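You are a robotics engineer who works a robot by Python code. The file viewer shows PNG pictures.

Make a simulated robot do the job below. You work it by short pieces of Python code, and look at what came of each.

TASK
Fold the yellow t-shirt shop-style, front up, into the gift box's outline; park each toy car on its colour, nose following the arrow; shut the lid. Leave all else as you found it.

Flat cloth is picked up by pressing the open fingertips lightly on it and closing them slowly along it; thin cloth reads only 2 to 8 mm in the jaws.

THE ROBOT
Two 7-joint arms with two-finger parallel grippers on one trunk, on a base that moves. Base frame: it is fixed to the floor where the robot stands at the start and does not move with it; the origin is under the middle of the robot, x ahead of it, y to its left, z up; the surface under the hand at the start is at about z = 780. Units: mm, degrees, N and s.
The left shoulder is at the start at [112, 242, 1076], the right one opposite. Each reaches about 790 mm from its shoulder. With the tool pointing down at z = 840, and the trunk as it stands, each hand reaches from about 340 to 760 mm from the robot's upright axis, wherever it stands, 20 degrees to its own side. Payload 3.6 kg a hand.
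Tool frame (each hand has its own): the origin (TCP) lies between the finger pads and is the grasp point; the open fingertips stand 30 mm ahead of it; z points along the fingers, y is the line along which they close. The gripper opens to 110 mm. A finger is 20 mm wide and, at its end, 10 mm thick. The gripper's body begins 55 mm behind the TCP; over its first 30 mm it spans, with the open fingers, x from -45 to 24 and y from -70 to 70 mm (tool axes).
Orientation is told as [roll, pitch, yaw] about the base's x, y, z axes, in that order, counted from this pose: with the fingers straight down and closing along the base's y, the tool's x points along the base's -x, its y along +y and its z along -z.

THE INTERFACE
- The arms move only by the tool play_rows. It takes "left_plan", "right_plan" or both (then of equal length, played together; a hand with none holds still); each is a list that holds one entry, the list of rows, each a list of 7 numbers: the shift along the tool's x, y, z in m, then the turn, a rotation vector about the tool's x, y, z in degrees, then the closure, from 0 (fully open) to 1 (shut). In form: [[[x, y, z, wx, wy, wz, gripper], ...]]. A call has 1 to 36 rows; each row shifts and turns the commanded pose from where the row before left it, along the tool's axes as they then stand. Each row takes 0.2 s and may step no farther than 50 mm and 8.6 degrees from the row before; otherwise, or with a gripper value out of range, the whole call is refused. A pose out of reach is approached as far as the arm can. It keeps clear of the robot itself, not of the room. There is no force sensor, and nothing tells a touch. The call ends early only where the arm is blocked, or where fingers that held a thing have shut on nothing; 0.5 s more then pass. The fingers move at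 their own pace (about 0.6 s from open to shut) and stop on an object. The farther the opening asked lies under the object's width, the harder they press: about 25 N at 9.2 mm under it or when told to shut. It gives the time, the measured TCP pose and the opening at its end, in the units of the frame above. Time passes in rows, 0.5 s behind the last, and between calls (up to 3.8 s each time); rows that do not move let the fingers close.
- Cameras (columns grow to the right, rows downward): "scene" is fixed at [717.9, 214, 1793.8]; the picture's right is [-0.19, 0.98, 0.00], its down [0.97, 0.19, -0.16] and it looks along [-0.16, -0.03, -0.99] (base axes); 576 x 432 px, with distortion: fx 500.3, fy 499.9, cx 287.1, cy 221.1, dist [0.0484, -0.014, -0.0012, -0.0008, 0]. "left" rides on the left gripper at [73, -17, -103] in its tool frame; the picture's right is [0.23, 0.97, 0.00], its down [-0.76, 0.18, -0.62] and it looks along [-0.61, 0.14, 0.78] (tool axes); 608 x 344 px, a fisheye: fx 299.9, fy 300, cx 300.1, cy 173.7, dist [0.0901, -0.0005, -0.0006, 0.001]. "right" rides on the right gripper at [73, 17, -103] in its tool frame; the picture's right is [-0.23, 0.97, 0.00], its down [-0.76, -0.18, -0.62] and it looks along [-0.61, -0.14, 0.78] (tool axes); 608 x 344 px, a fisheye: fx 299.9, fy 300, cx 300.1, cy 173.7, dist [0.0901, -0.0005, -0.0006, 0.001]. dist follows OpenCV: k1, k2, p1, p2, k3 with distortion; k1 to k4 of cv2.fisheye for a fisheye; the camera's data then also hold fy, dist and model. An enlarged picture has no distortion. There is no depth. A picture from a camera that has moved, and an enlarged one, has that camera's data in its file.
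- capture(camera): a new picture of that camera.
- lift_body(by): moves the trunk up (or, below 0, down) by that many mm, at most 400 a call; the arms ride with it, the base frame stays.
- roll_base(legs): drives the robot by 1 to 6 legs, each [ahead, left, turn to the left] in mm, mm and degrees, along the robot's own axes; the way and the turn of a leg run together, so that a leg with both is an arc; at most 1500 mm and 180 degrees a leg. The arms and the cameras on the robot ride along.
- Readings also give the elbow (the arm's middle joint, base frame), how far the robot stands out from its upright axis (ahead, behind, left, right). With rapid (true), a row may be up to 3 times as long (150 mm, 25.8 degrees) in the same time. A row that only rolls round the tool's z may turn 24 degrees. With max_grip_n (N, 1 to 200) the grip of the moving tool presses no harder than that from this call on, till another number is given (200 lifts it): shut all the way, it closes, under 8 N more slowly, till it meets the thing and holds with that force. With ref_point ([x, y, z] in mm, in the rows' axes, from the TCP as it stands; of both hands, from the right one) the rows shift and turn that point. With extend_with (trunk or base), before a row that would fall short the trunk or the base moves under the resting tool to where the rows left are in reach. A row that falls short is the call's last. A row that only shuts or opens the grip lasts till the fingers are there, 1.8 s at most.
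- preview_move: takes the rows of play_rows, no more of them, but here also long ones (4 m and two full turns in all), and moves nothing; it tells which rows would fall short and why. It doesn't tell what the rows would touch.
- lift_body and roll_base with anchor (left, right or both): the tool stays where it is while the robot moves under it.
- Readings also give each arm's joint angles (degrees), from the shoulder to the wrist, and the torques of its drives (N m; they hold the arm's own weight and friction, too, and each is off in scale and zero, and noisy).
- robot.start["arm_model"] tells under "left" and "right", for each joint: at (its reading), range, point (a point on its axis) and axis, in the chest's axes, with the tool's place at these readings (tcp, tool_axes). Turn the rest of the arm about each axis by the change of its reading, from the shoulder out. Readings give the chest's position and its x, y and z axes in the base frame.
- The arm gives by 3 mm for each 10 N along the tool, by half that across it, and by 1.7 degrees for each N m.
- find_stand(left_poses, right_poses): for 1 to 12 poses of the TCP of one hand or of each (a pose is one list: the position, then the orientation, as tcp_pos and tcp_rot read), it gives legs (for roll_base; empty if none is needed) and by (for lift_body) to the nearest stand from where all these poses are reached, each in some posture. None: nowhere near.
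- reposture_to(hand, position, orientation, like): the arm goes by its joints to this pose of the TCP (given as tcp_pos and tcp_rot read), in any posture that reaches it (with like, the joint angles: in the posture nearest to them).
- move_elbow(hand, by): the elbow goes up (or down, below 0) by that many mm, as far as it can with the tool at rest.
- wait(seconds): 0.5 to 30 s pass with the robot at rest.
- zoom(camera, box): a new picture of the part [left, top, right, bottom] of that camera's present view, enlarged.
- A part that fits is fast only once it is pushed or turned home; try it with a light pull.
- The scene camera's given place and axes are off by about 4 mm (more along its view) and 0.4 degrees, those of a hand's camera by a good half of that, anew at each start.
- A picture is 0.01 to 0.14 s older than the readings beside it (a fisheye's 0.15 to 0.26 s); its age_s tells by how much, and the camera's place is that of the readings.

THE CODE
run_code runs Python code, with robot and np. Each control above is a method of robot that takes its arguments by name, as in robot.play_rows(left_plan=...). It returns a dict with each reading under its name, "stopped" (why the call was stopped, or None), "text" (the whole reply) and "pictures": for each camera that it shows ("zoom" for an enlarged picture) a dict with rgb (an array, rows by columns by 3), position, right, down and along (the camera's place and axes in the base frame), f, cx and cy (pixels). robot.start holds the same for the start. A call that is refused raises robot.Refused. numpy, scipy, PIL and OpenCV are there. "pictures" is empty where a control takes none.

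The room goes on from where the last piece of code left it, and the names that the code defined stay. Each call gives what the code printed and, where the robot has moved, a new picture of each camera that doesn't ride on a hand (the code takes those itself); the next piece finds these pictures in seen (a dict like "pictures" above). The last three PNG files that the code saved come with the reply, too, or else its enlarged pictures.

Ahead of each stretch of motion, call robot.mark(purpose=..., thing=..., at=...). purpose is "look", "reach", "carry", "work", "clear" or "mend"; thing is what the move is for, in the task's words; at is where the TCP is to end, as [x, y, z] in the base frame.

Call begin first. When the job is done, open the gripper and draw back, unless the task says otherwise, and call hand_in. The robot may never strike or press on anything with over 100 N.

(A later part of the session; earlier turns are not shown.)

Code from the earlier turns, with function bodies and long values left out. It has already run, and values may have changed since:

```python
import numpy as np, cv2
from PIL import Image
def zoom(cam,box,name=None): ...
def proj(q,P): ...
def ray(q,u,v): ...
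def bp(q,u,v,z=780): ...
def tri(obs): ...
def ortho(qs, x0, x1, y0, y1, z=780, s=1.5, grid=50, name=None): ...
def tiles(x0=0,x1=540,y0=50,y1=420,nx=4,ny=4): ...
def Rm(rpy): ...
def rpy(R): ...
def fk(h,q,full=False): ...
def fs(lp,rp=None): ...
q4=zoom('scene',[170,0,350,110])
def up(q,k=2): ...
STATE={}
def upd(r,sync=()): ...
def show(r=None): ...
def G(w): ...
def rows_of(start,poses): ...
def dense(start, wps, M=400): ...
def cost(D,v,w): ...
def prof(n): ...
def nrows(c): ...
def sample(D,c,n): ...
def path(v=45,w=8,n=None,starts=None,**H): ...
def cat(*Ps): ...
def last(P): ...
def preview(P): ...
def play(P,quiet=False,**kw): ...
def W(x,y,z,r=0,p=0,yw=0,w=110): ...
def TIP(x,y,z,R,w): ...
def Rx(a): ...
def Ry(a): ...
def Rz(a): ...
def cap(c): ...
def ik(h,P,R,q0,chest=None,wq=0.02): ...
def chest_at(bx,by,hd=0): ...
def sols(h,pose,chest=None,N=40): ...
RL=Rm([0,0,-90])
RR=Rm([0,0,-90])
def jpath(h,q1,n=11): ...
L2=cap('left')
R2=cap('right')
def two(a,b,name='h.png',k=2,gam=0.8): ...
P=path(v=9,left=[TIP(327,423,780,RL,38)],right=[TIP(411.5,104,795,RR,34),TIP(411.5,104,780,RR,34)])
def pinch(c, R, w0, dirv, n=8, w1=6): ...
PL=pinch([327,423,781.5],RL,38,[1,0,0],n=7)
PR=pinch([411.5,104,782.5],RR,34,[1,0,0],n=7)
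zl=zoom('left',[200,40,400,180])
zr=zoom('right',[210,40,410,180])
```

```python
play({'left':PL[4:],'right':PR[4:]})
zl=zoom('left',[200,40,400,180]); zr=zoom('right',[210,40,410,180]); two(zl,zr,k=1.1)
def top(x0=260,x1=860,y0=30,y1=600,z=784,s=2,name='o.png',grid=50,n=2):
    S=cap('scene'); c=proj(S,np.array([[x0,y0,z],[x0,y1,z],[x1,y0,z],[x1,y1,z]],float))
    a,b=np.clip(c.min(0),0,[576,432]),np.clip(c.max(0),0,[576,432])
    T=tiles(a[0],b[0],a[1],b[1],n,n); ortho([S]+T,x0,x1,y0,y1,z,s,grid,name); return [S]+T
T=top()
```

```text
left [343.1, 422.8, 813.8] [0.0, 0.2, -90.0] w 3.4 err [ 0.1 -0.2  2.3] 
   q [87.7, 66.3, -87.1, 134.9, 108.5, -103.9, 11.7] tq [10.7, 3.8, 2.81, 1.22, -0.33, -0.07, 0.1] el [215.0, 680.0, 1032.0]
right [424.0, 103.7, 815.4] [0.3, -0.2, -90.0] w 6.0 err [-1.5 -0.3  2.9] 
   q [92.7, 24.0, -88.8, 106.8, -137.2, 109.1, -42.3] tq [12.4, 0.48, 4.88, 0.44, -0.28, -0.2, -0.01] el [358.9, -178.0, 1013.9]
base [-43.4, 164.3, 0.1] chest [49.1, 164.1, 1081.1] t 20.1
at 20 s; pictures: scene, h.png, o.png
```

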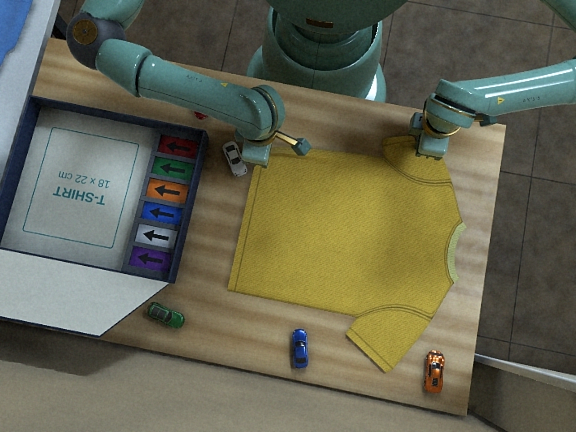

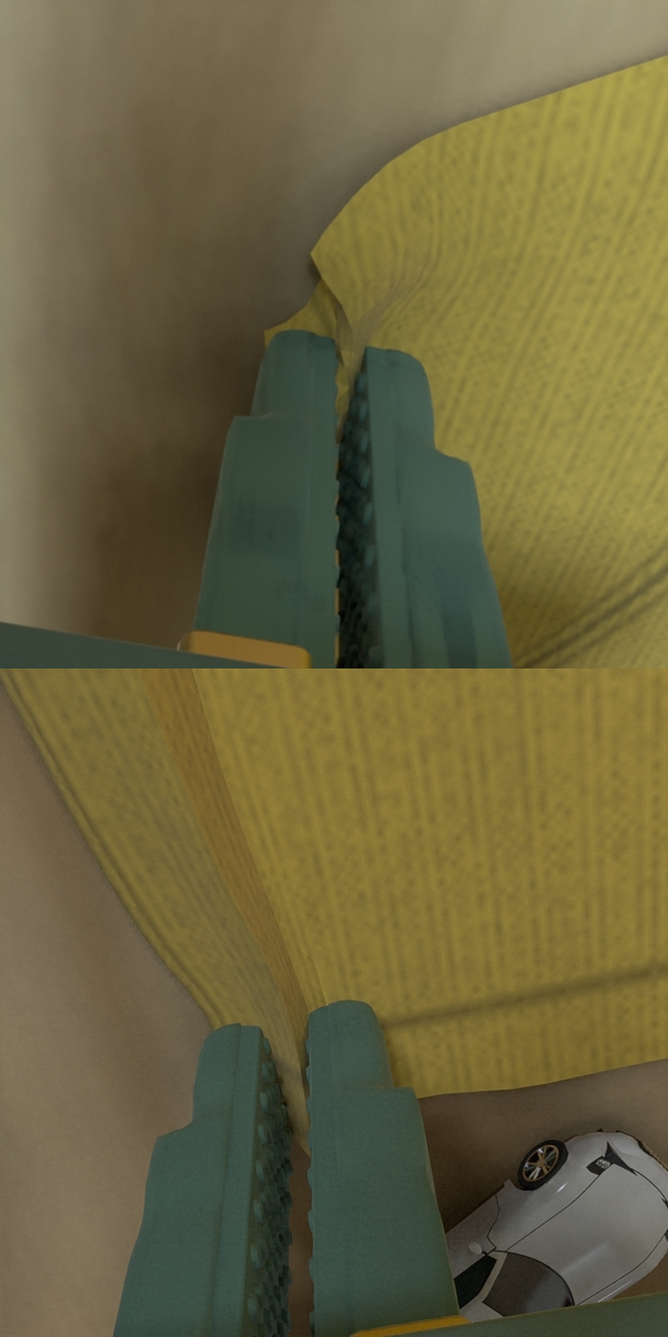

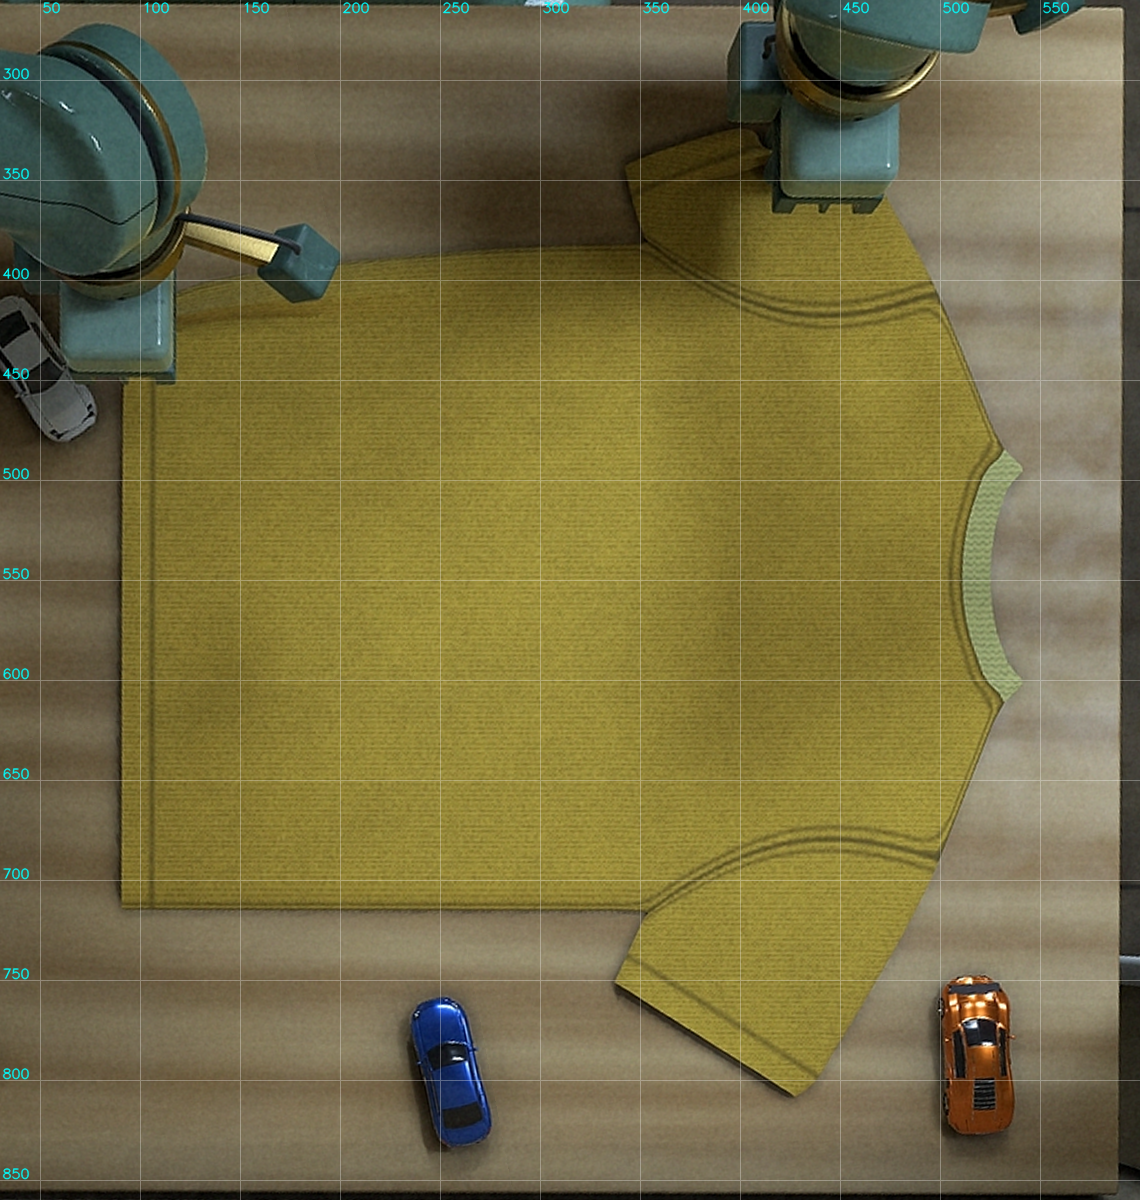

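```python
robot.mark(purpose='work',thing='yellow t-shirt, fold the near side in',at=[583,423,826])
PL=[];PR=[]
for t in [0.06,0.16,0.3,0.44,0.58,0.72,0.86,1.0]:
    PL.append(TIP(343+119*t**1.15,423,784+110*t**0.9,Ry(5*t)@RL,0))
    u=max(0,(t-0.4)/0.6)
    PR.append(TIP(425+37*u,104,786+6*min(t/0.3,1)+28*u,Ry(10*u)@RR,0))
play({'left':PL,'right':PR})
L3=cap('left'); R3=cap('right'); two(L3,R3,k=1.6)
T=top()
```

```text
left [464.9, 422.8, 924.0] [-4.8, 0.2, -90.0] w 3.2 err [ 0.3 -0.2  0.1] 
   q [106.4, 51.8, -85.0, 104.6, 138.4, -122.4, 5.7] tq [18.04, 1.42, 5.28, 0.65, -0.08, 0.13, 0.06] el [284.0, 633.0, 1084.0]
right [466.5, 103.9, 850.2] [-9.8, 0.1, -90.0] w 4.1 err [-0.7 -0.1  0.7] 
   q [98.1, 19.8, -87.6, 89.4, -125.0, 114.2, -58.0] tq [16.03, 0.46, 6.62, 0.94, 0.15, 0.08, 0.02] el [370.1, -155.9, 1041.0]
base [-43.4, 164.3, 0.1] chest [50.0, 164.0, 1081.0] t 22.2
at 23 s; pictures: scene, h.png, o.png
```

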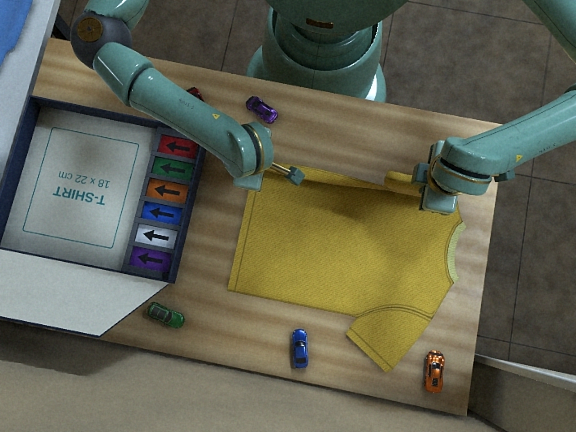

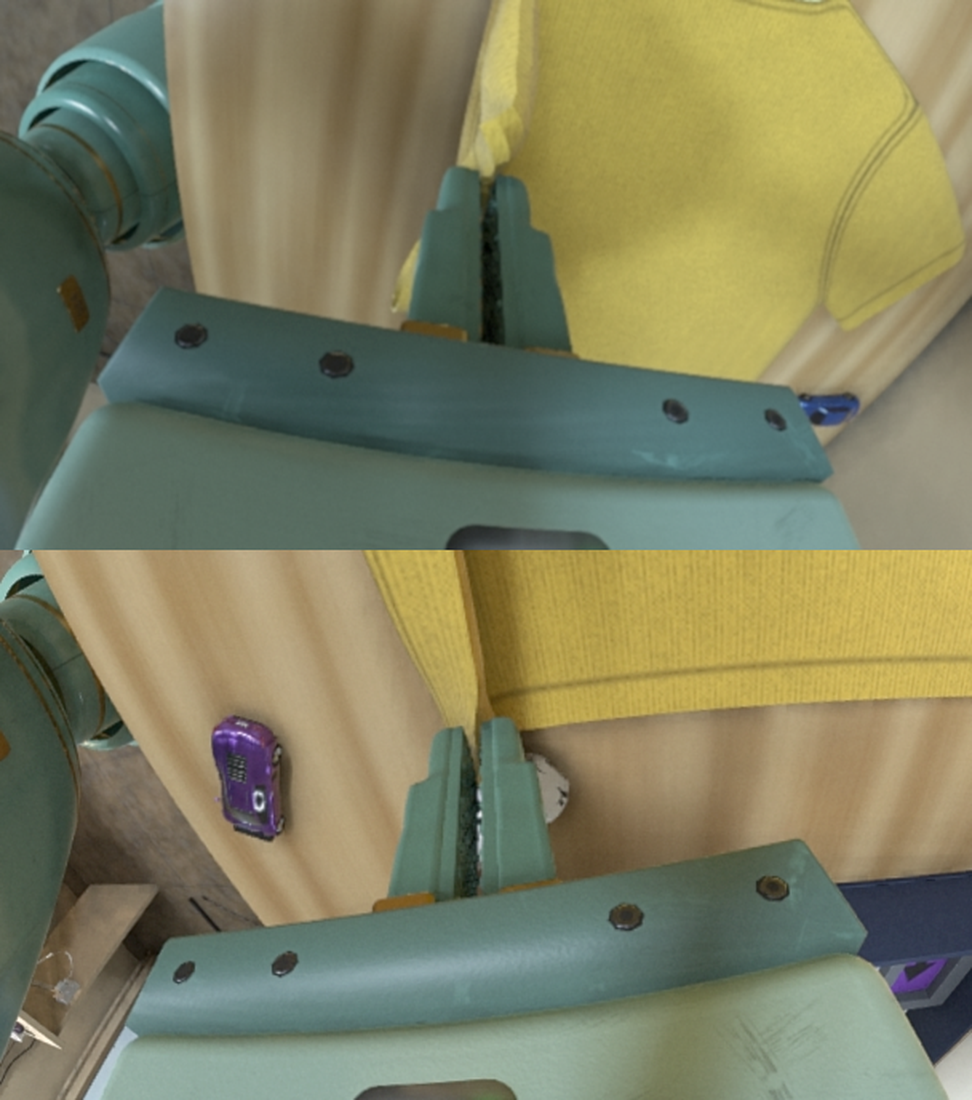

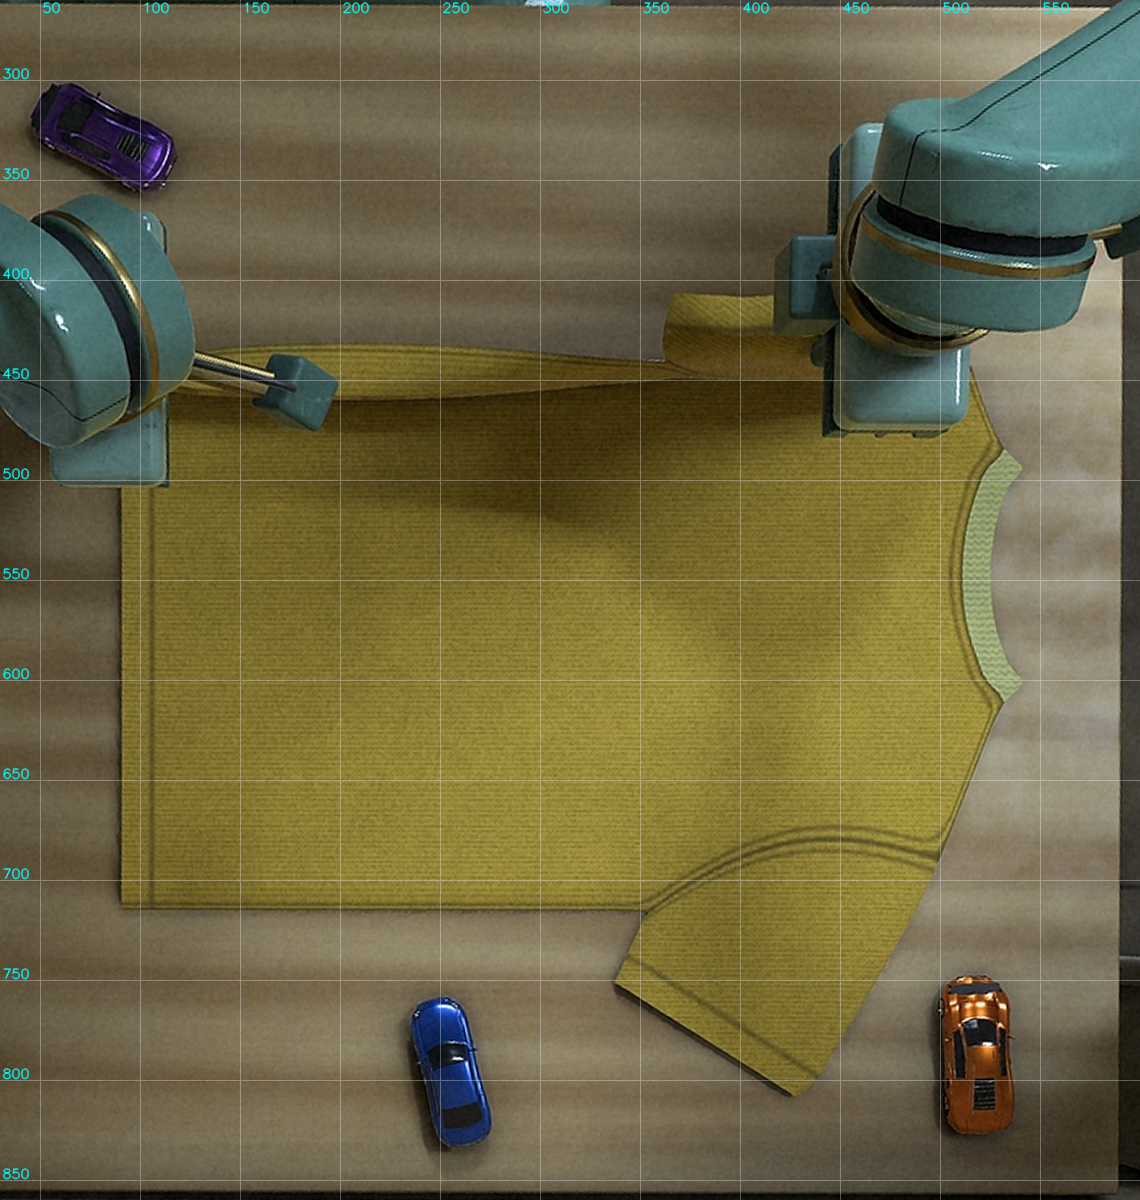

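```python
PL=[];PR=[]
for t in [0.1,0.25,0.42,0.59,0.75,0.89,0.97,1.0]:
    PL.append(TIP(462+113*t,423,894-96*t,Ry(5+12*t)@RL,0))
    u=min(1,t/0.8)
    PR.append(TIP(462+33*u,104,820-21*u,Ry(10+22*u)@RR,0))
P={'left':PL,'right':PR}
pv=preview(P)
if 'every row' in pv['text']:
    play(P)
    L3=cap('left'); R3=cap('right'); two(L3,R3,k=1.6)
    T=top()
```

```text
8 rows: every row is in reach
left [583.6, 422.9, 827.5] [-16.8, 0.1, -89.9] w 3.2 err [-0.2 -0.1  0.8] 
   q [96.0, 24.3, -83.8, 47.4, 134.0, -127.2, -21.3] tq [25.22, 1.77, 3.22, 1.03, 0.06, -0.22, 0.08] el [362.0, 508.0, 1033.1]
right [511.1, 102.7, 825.3] [-31.8, 0.0, -90.1] w 3.9 err [ 0.2 -1.3  0.9] 
   q [99.2, 2.7, -99.4, 44.3, -112.6, 129.4, -94.4] tq [18.11, 0.07, 4.44, -0.24, 0.42, 0.45, 0.0] el [379.9, -64.0, 1040.2]
base [-43.4, 164.3, 0.1] chest [50.1, 164.0, 1081.0] t 25.5
at 26 s; pictures: scene, h.png, o.png
```

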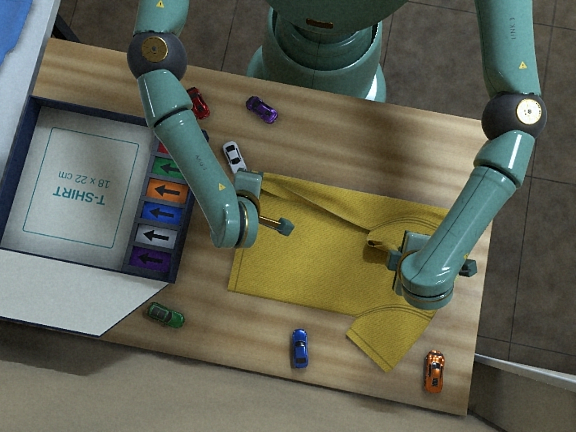

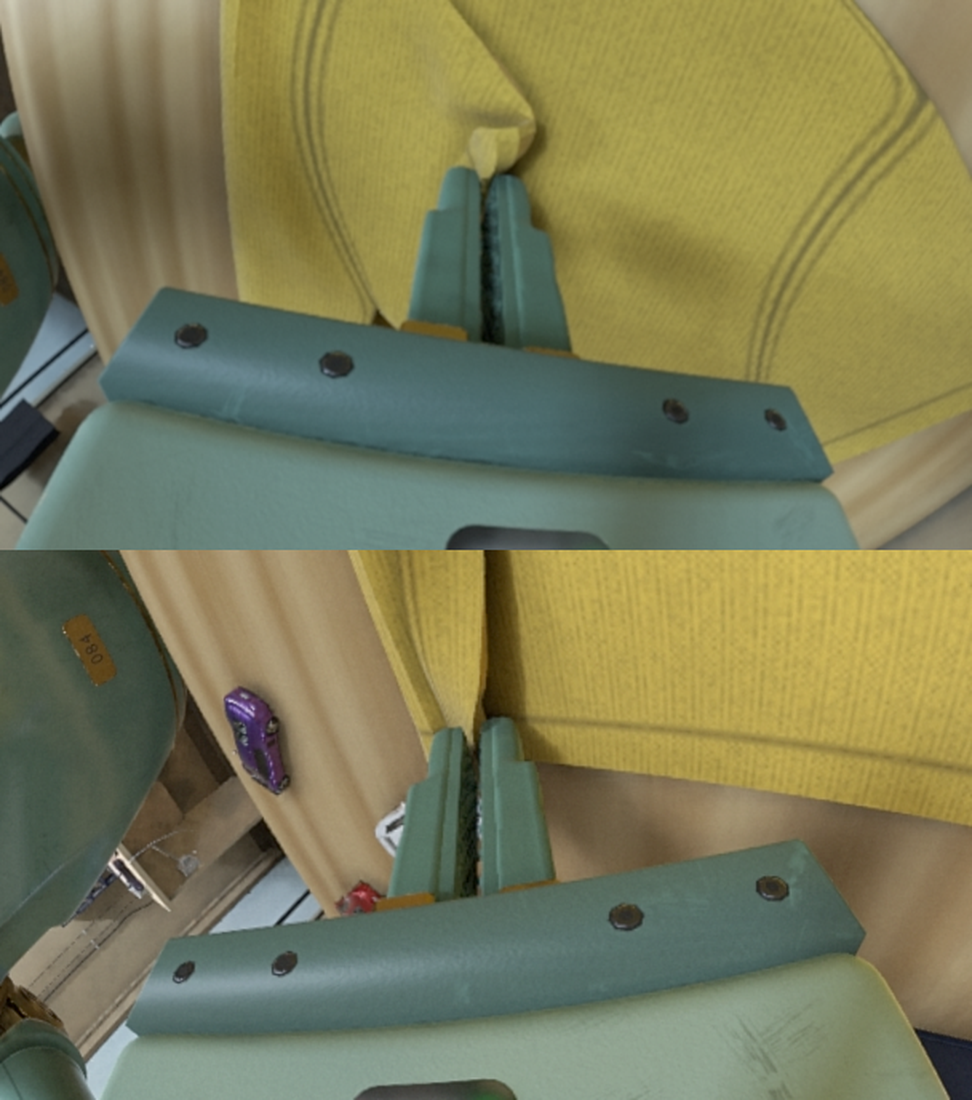

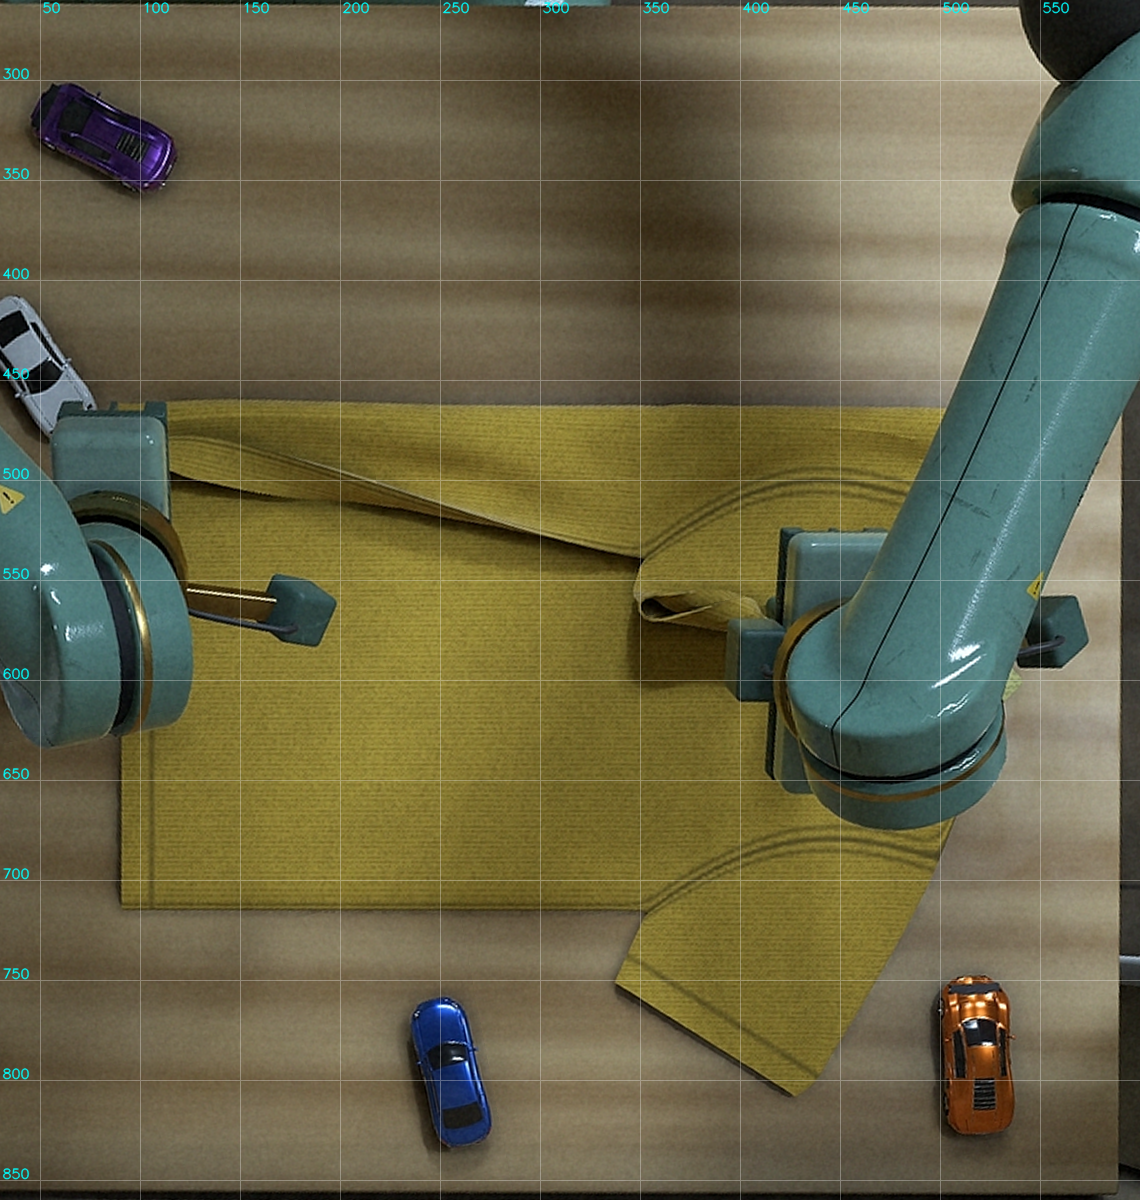

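```python
robot.mark(purpose='clear',thing='yellow t-shirt, near flap',at=[622,420,880])
PL=[TIP(579,423,799,Ry(14)@RL,14),TIP(587,423,800,Ry(10)@RL,28),TIP(597,423,801,Ry(6)@RL,38),TIP(610,423,804,Ry(3)@RL,38),TIP(622,422,815,RL,38),TIP(626,421,835,RL,38),TIP(626,420,850,RL,38)]
PR=[TIP(499,104,801,Ry(27)@RR,14),TIP(507,104,802,Ry(20)@RR,26),TIP(517,104,802,Ry(13)@RR,34),TIP(531,104,803,Ry(6)@RR,34),TIP(547,104,810,RR,34),TIP(558,104,832,RR,34),TIP(562,104,850,RR,34)]
P={'left':PL,'right':PR}
pv=preview(P)
if 'every row' in pv['text']:
    play(P)
    L3=cap('left'); R3=cap('right'); two(L3,R3,k=1.6)
    T=top()
```

```text
7 rows: every row is in reach
left [626.1, 420.4, 880.8] [-0.1, 0.3, -89.9] w 37.6 err [0.1 0.4 0.8] 
   q [99.3, 27.7, -78.7, 55.9, 119.4, -116.0, -23.9] tq [24.42, 1.87, 3.69, 1.83, -0.01, 0.0, 0.13] el [357.1, 526.1, 1054.1]
right [561.2, 103.4, 880.2] [0.0, 0.1, -89.8] w 34.2 err [-0.8 -0.6  0.2] 
   q [103.5, 13.5, -88.9, 70.3, -126.9, 109.7, -68.8] tq [17.91, 0.42, 6.1, 0.38, 0.1, 0.09, -0.06] el [378.0, -122.0, 1070.1]
base [-43.4, 164.3, 0.1] chest [49.9, 164.0, 1082.0] t 27.6
at 28 s; pictures: scene, h.png, o.png
```

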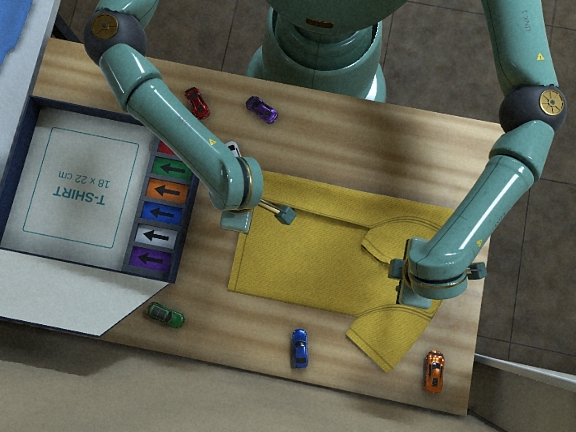

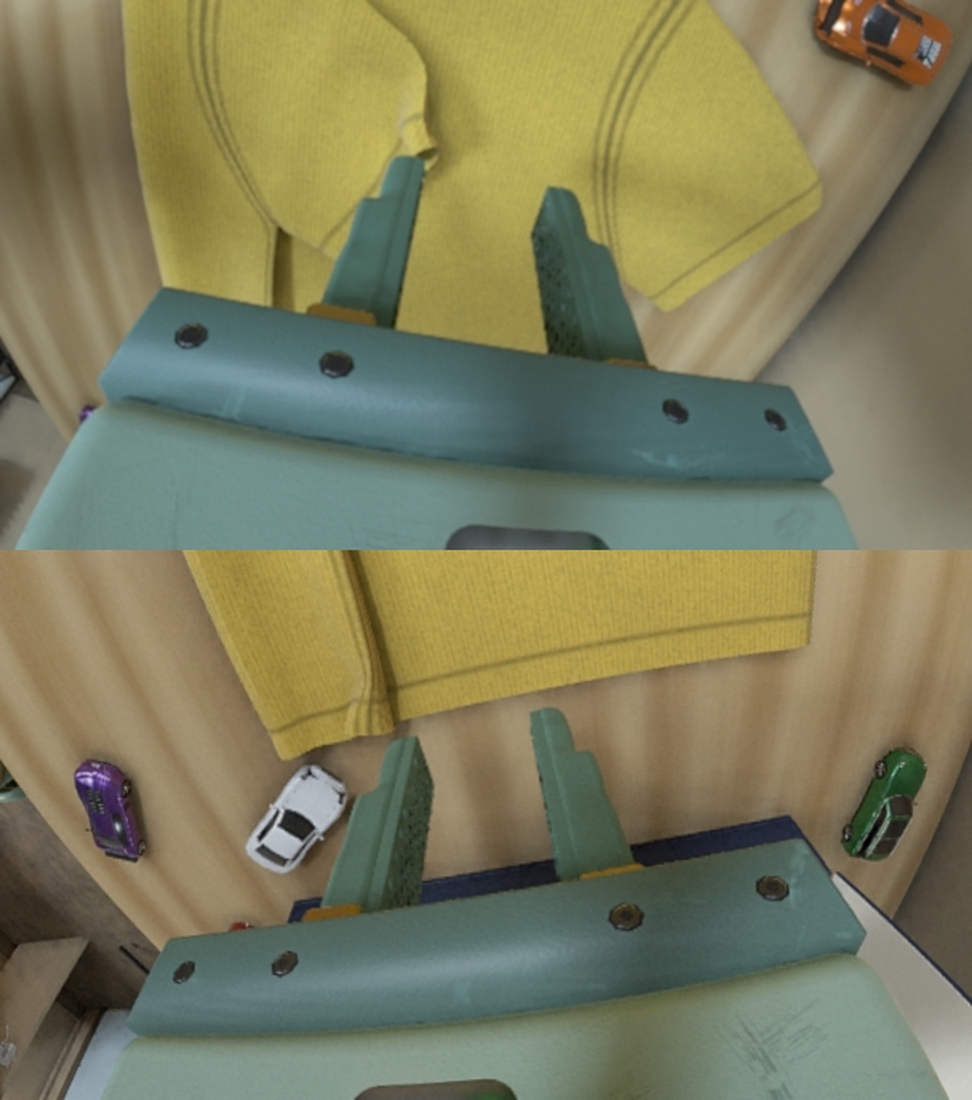

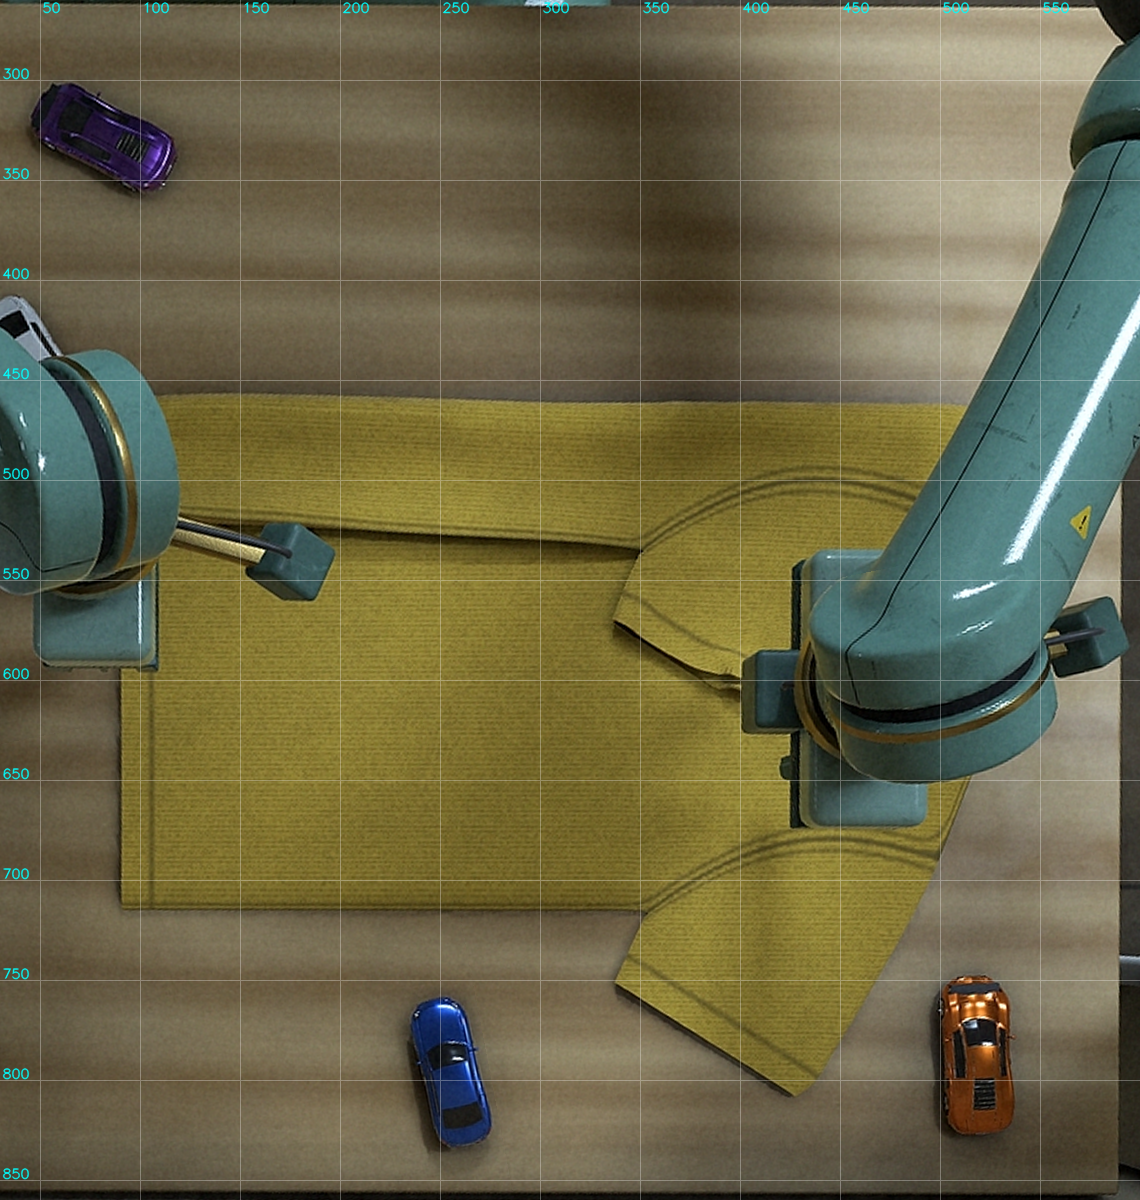

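```python
zl=zoom('left',[200,10,320,130]); zr=zoom('right',[160,30,280,150]); two(zl,zr,k=1.2)
a=ortho(R3,430,760,40,200,785,3,grid=20,name='a.png');b=ortho(L3,430,850,320,520,785,2.5,grid=20,name='b.png');
```

```text
at 28 s; pictures: h.png, a.png, b.png
```

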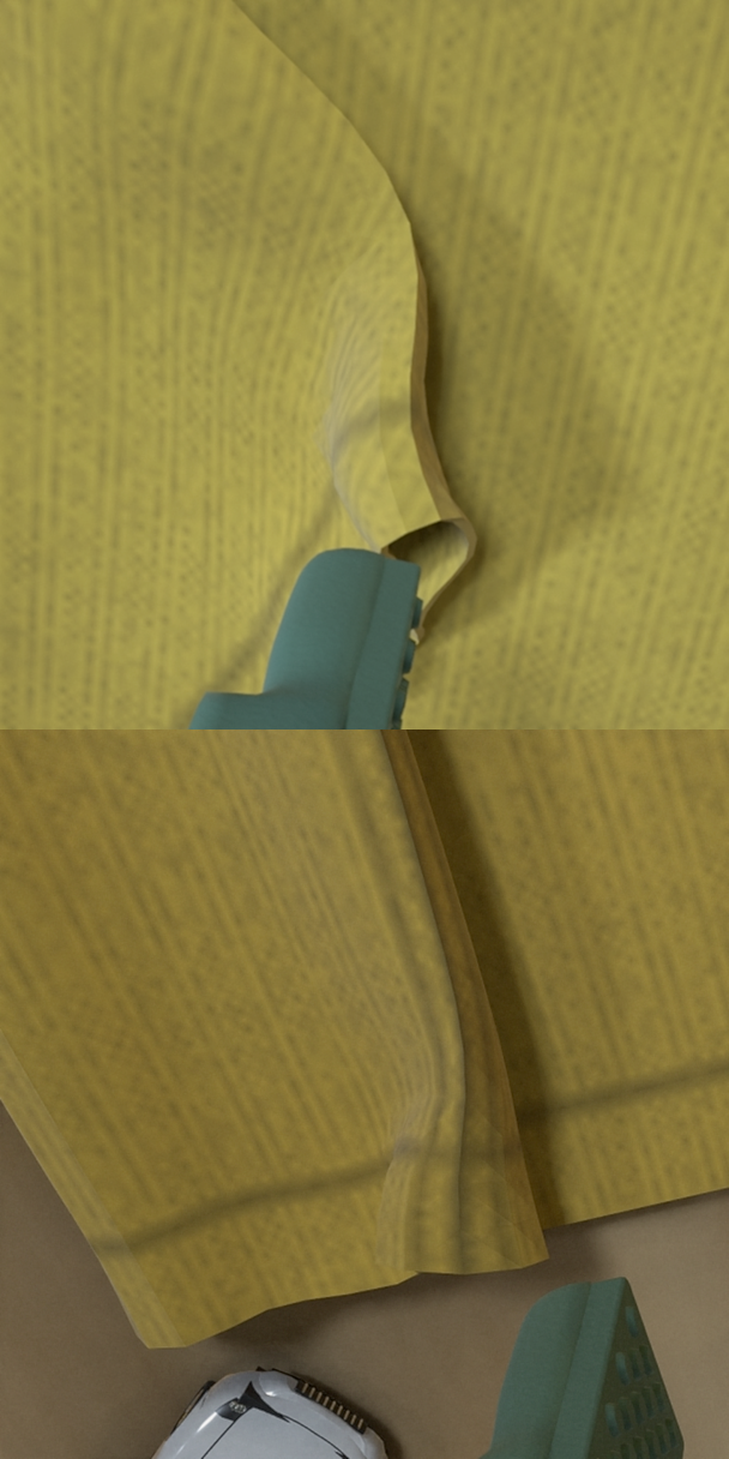

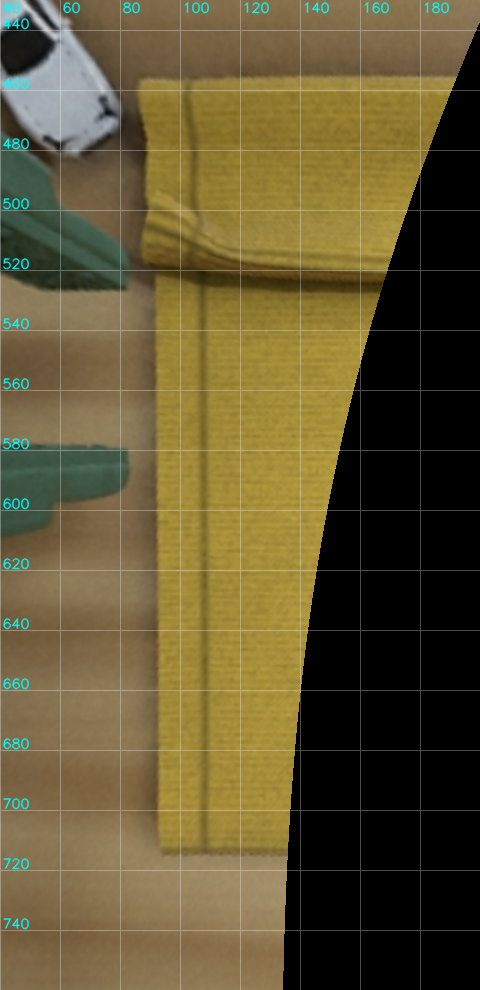

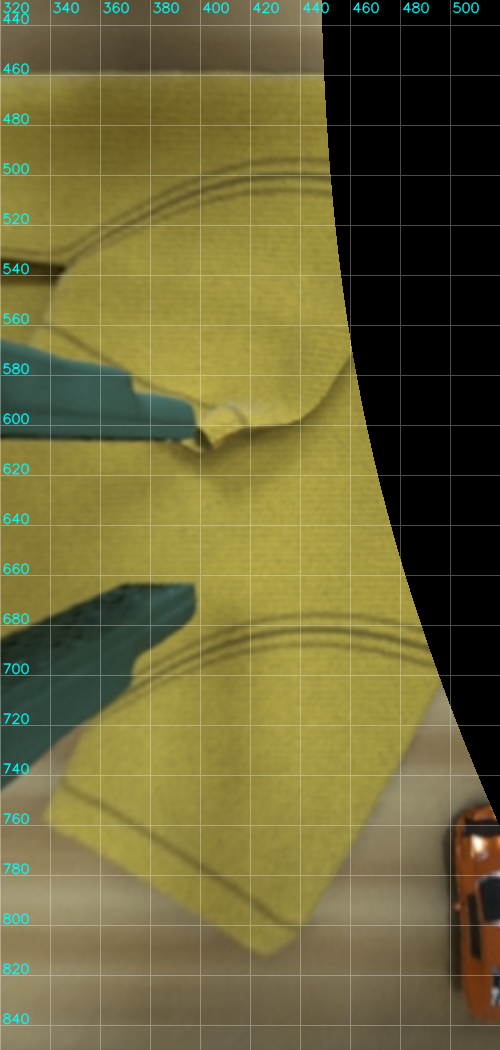

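```python
qq=zoom('scene',[235,0,405,125])
im=(255*(up(qq)/255.)**0.6).astype(np.uint8).copy()
bx,by_=STATE['robot x, y, heading'][:2]
th=np.linspace(-1.7,1.7,60)
for z,rr,col in((780,110,(255,0,0)),(700,110,(255,128,0)),(600,130,(255,255,0)),(500,150,(0,255,0))):
    uv=proj(qq,np.stack([bx+rr*np.cos(th),by_+rr*np.sin(th),z+0*th],-1))*2
    cv2.polylines(im,[uv.astype(np.int32)],False,col,1,cv2.LINE_AA)
Image.fromarray(im).save('a.png')
im=(255*(up(L2)/255.)**0.7).astype(np.uint8).copy(); th=np.linspace(-2,2,80)
for z,rr,col in((780,110,(255,0,0)),(700,110,(255,128,0)),(600,130,(255,255,0)),(500,150,(0,255,0))):
    uv=proj(L2,np.stack([bx+rr*np.cos(th),by_+rr*np.sin(th),z+0*th],-1))*2
    cv2.polylines(im,[uv.astype(np.int32)],False,col,1,cv2.LINE_AA)
Image.fromarray(im).save('b.png')
```

```text
at 28 s; pictures: a.png, b.png
```

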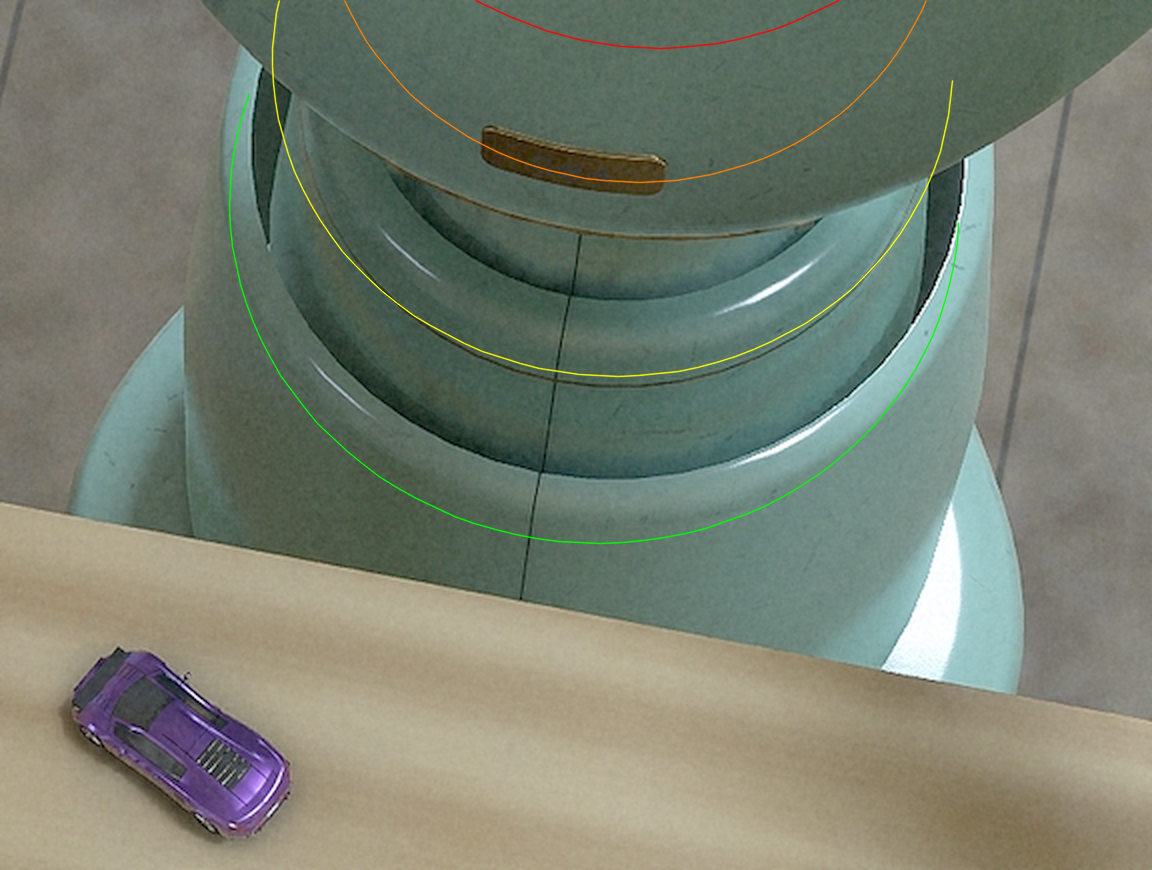

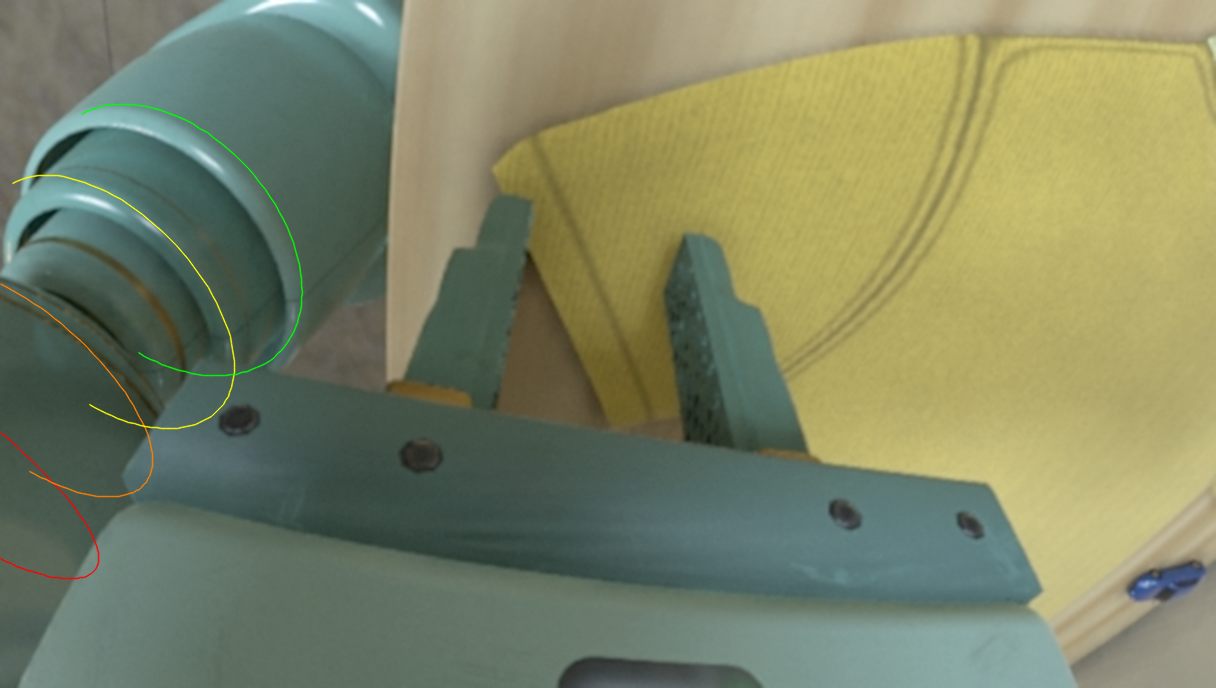

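```python
def shifted(q,d): 
    q=dict(q); q['position']=q['position']+np.array(d); return q
A=shifted(q4,[-3,2.5,0]); B=shifted(qq,[-bx,-by_,0])
print('plate',tri([(A,455/2,182/2),(B,574/2,160/2)]))
print('seam at rim',tri([(A,533/2,253/2),(B,580/2,237/2)]))
print('waist',tri([(A,530/2,303/2),(B,571/2,296/2)]))
# silhouette of the belly seen from the left hand, distance from the axis where rays pass z
for u,v in((150,400),(165,430),(100,345),(50,310)):
    w=ray(L2,u/2,v/2); c=L2['position']-[bx,by_,0]
    print([ (z,round(float(np.hypot(*(c+w*(z-c[2])/w[2])[:2])))) for z in (820,780,740,700,660)])
for x in (755,765,775,785):
    print(x,fs([[x,420,812,0,0,-90]],[[692,106,812,0,0,-90]]))
```

```text
plate (array([146.68736622,   1.2905751 , 772.4873042 ]), [array([0.2, 1.1]), array([ 0. , -1.2])])
seam at rim (array([ 72.21808421,   1.16516755, 596.49528878]), [array([0.1, 0.3]), array([ 0.1, -0.4])])
waist (array([ 84.43912418,   1.21631216, 576.64828781]), [array([0.2, 1.7]), array([ 0. , -1.8])])
[(820, 300), (780, 240), (740, 182), (700, 128), (660, 86)]
[(820, 293), (780, 233), (740, 176), (700, 127), (660, 101)]
[(820, 303), (780, 243), (740, 182), (700, 123), (660, 63)]
[(820, 298), (780, 236), (740, 175), (700, 114), (660, 58)]
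755 legs: [[225.0, 75.0, 0.0]] by: 100.0
765 legs: [[225.0, 75.0, 0.0]] by: 100.0
775 legs: [[225.0, 75.0, 0.0]] by: 100.0
785 legs: [[225.0, 75.0, 0.0]] by: 100.0
at 28 s; pictures: scene
```

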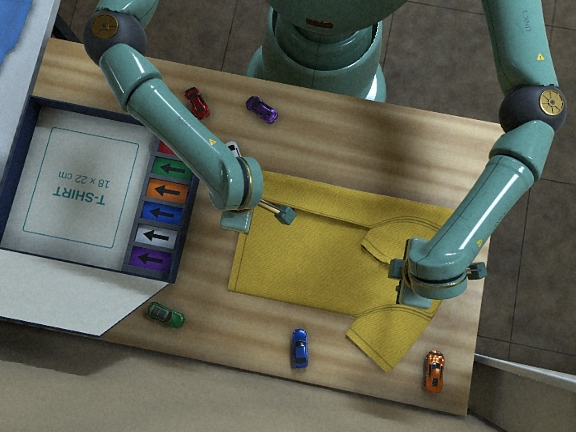

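```python
robot.mark(purpose='reach',thing='yellow t-shirt, far sleeve and hem corner',at=[770,430,880])
r=robot.roll_base(legs=[[117,87,-6]]); upd(r,('left','right')); show(r)
L3=cap('left'); R3=cap('right'); two(L3,R3,k=1.6)
a=ortho(R3,440,760,40,200,785,3,grid=10,name='a.png');b=ortho(L3,660,860,320,520,785,4,grid=10,name='b.png');
```

```text
left [768.0, 427.0, 880.6] [-0.1, 0.4, -96.1] w 37.6 err [0. 0. 0.] 
   q [99.2, 27.7, -78.8, 55.9, 119.4, -116.0, -23.9] tq [24.64, 1.81, 3.82, 1.76, -0.14, 0.07, 0.1] el [512.0, 561.1, 1054.0]
right [669.9, 118.8, 880.3] [0.0, 0.1, -96.0] w 34.2 err [0. 0. 0.] 
   q [103.5, 13.5, -88.9, 70.3, -126.9, 109.8, -68.8] tq [17.27, 0.18, 6.18, 0.31, 0.07, -0.02, 0.01] el [464.1, -84.9, 1069.9]
base [71.7, 245.8, -6.3] chest [167.9, 234.3, 1082.1] t 30.3
at 30 s; pictures: scene, h.png, a.png, b.png
```

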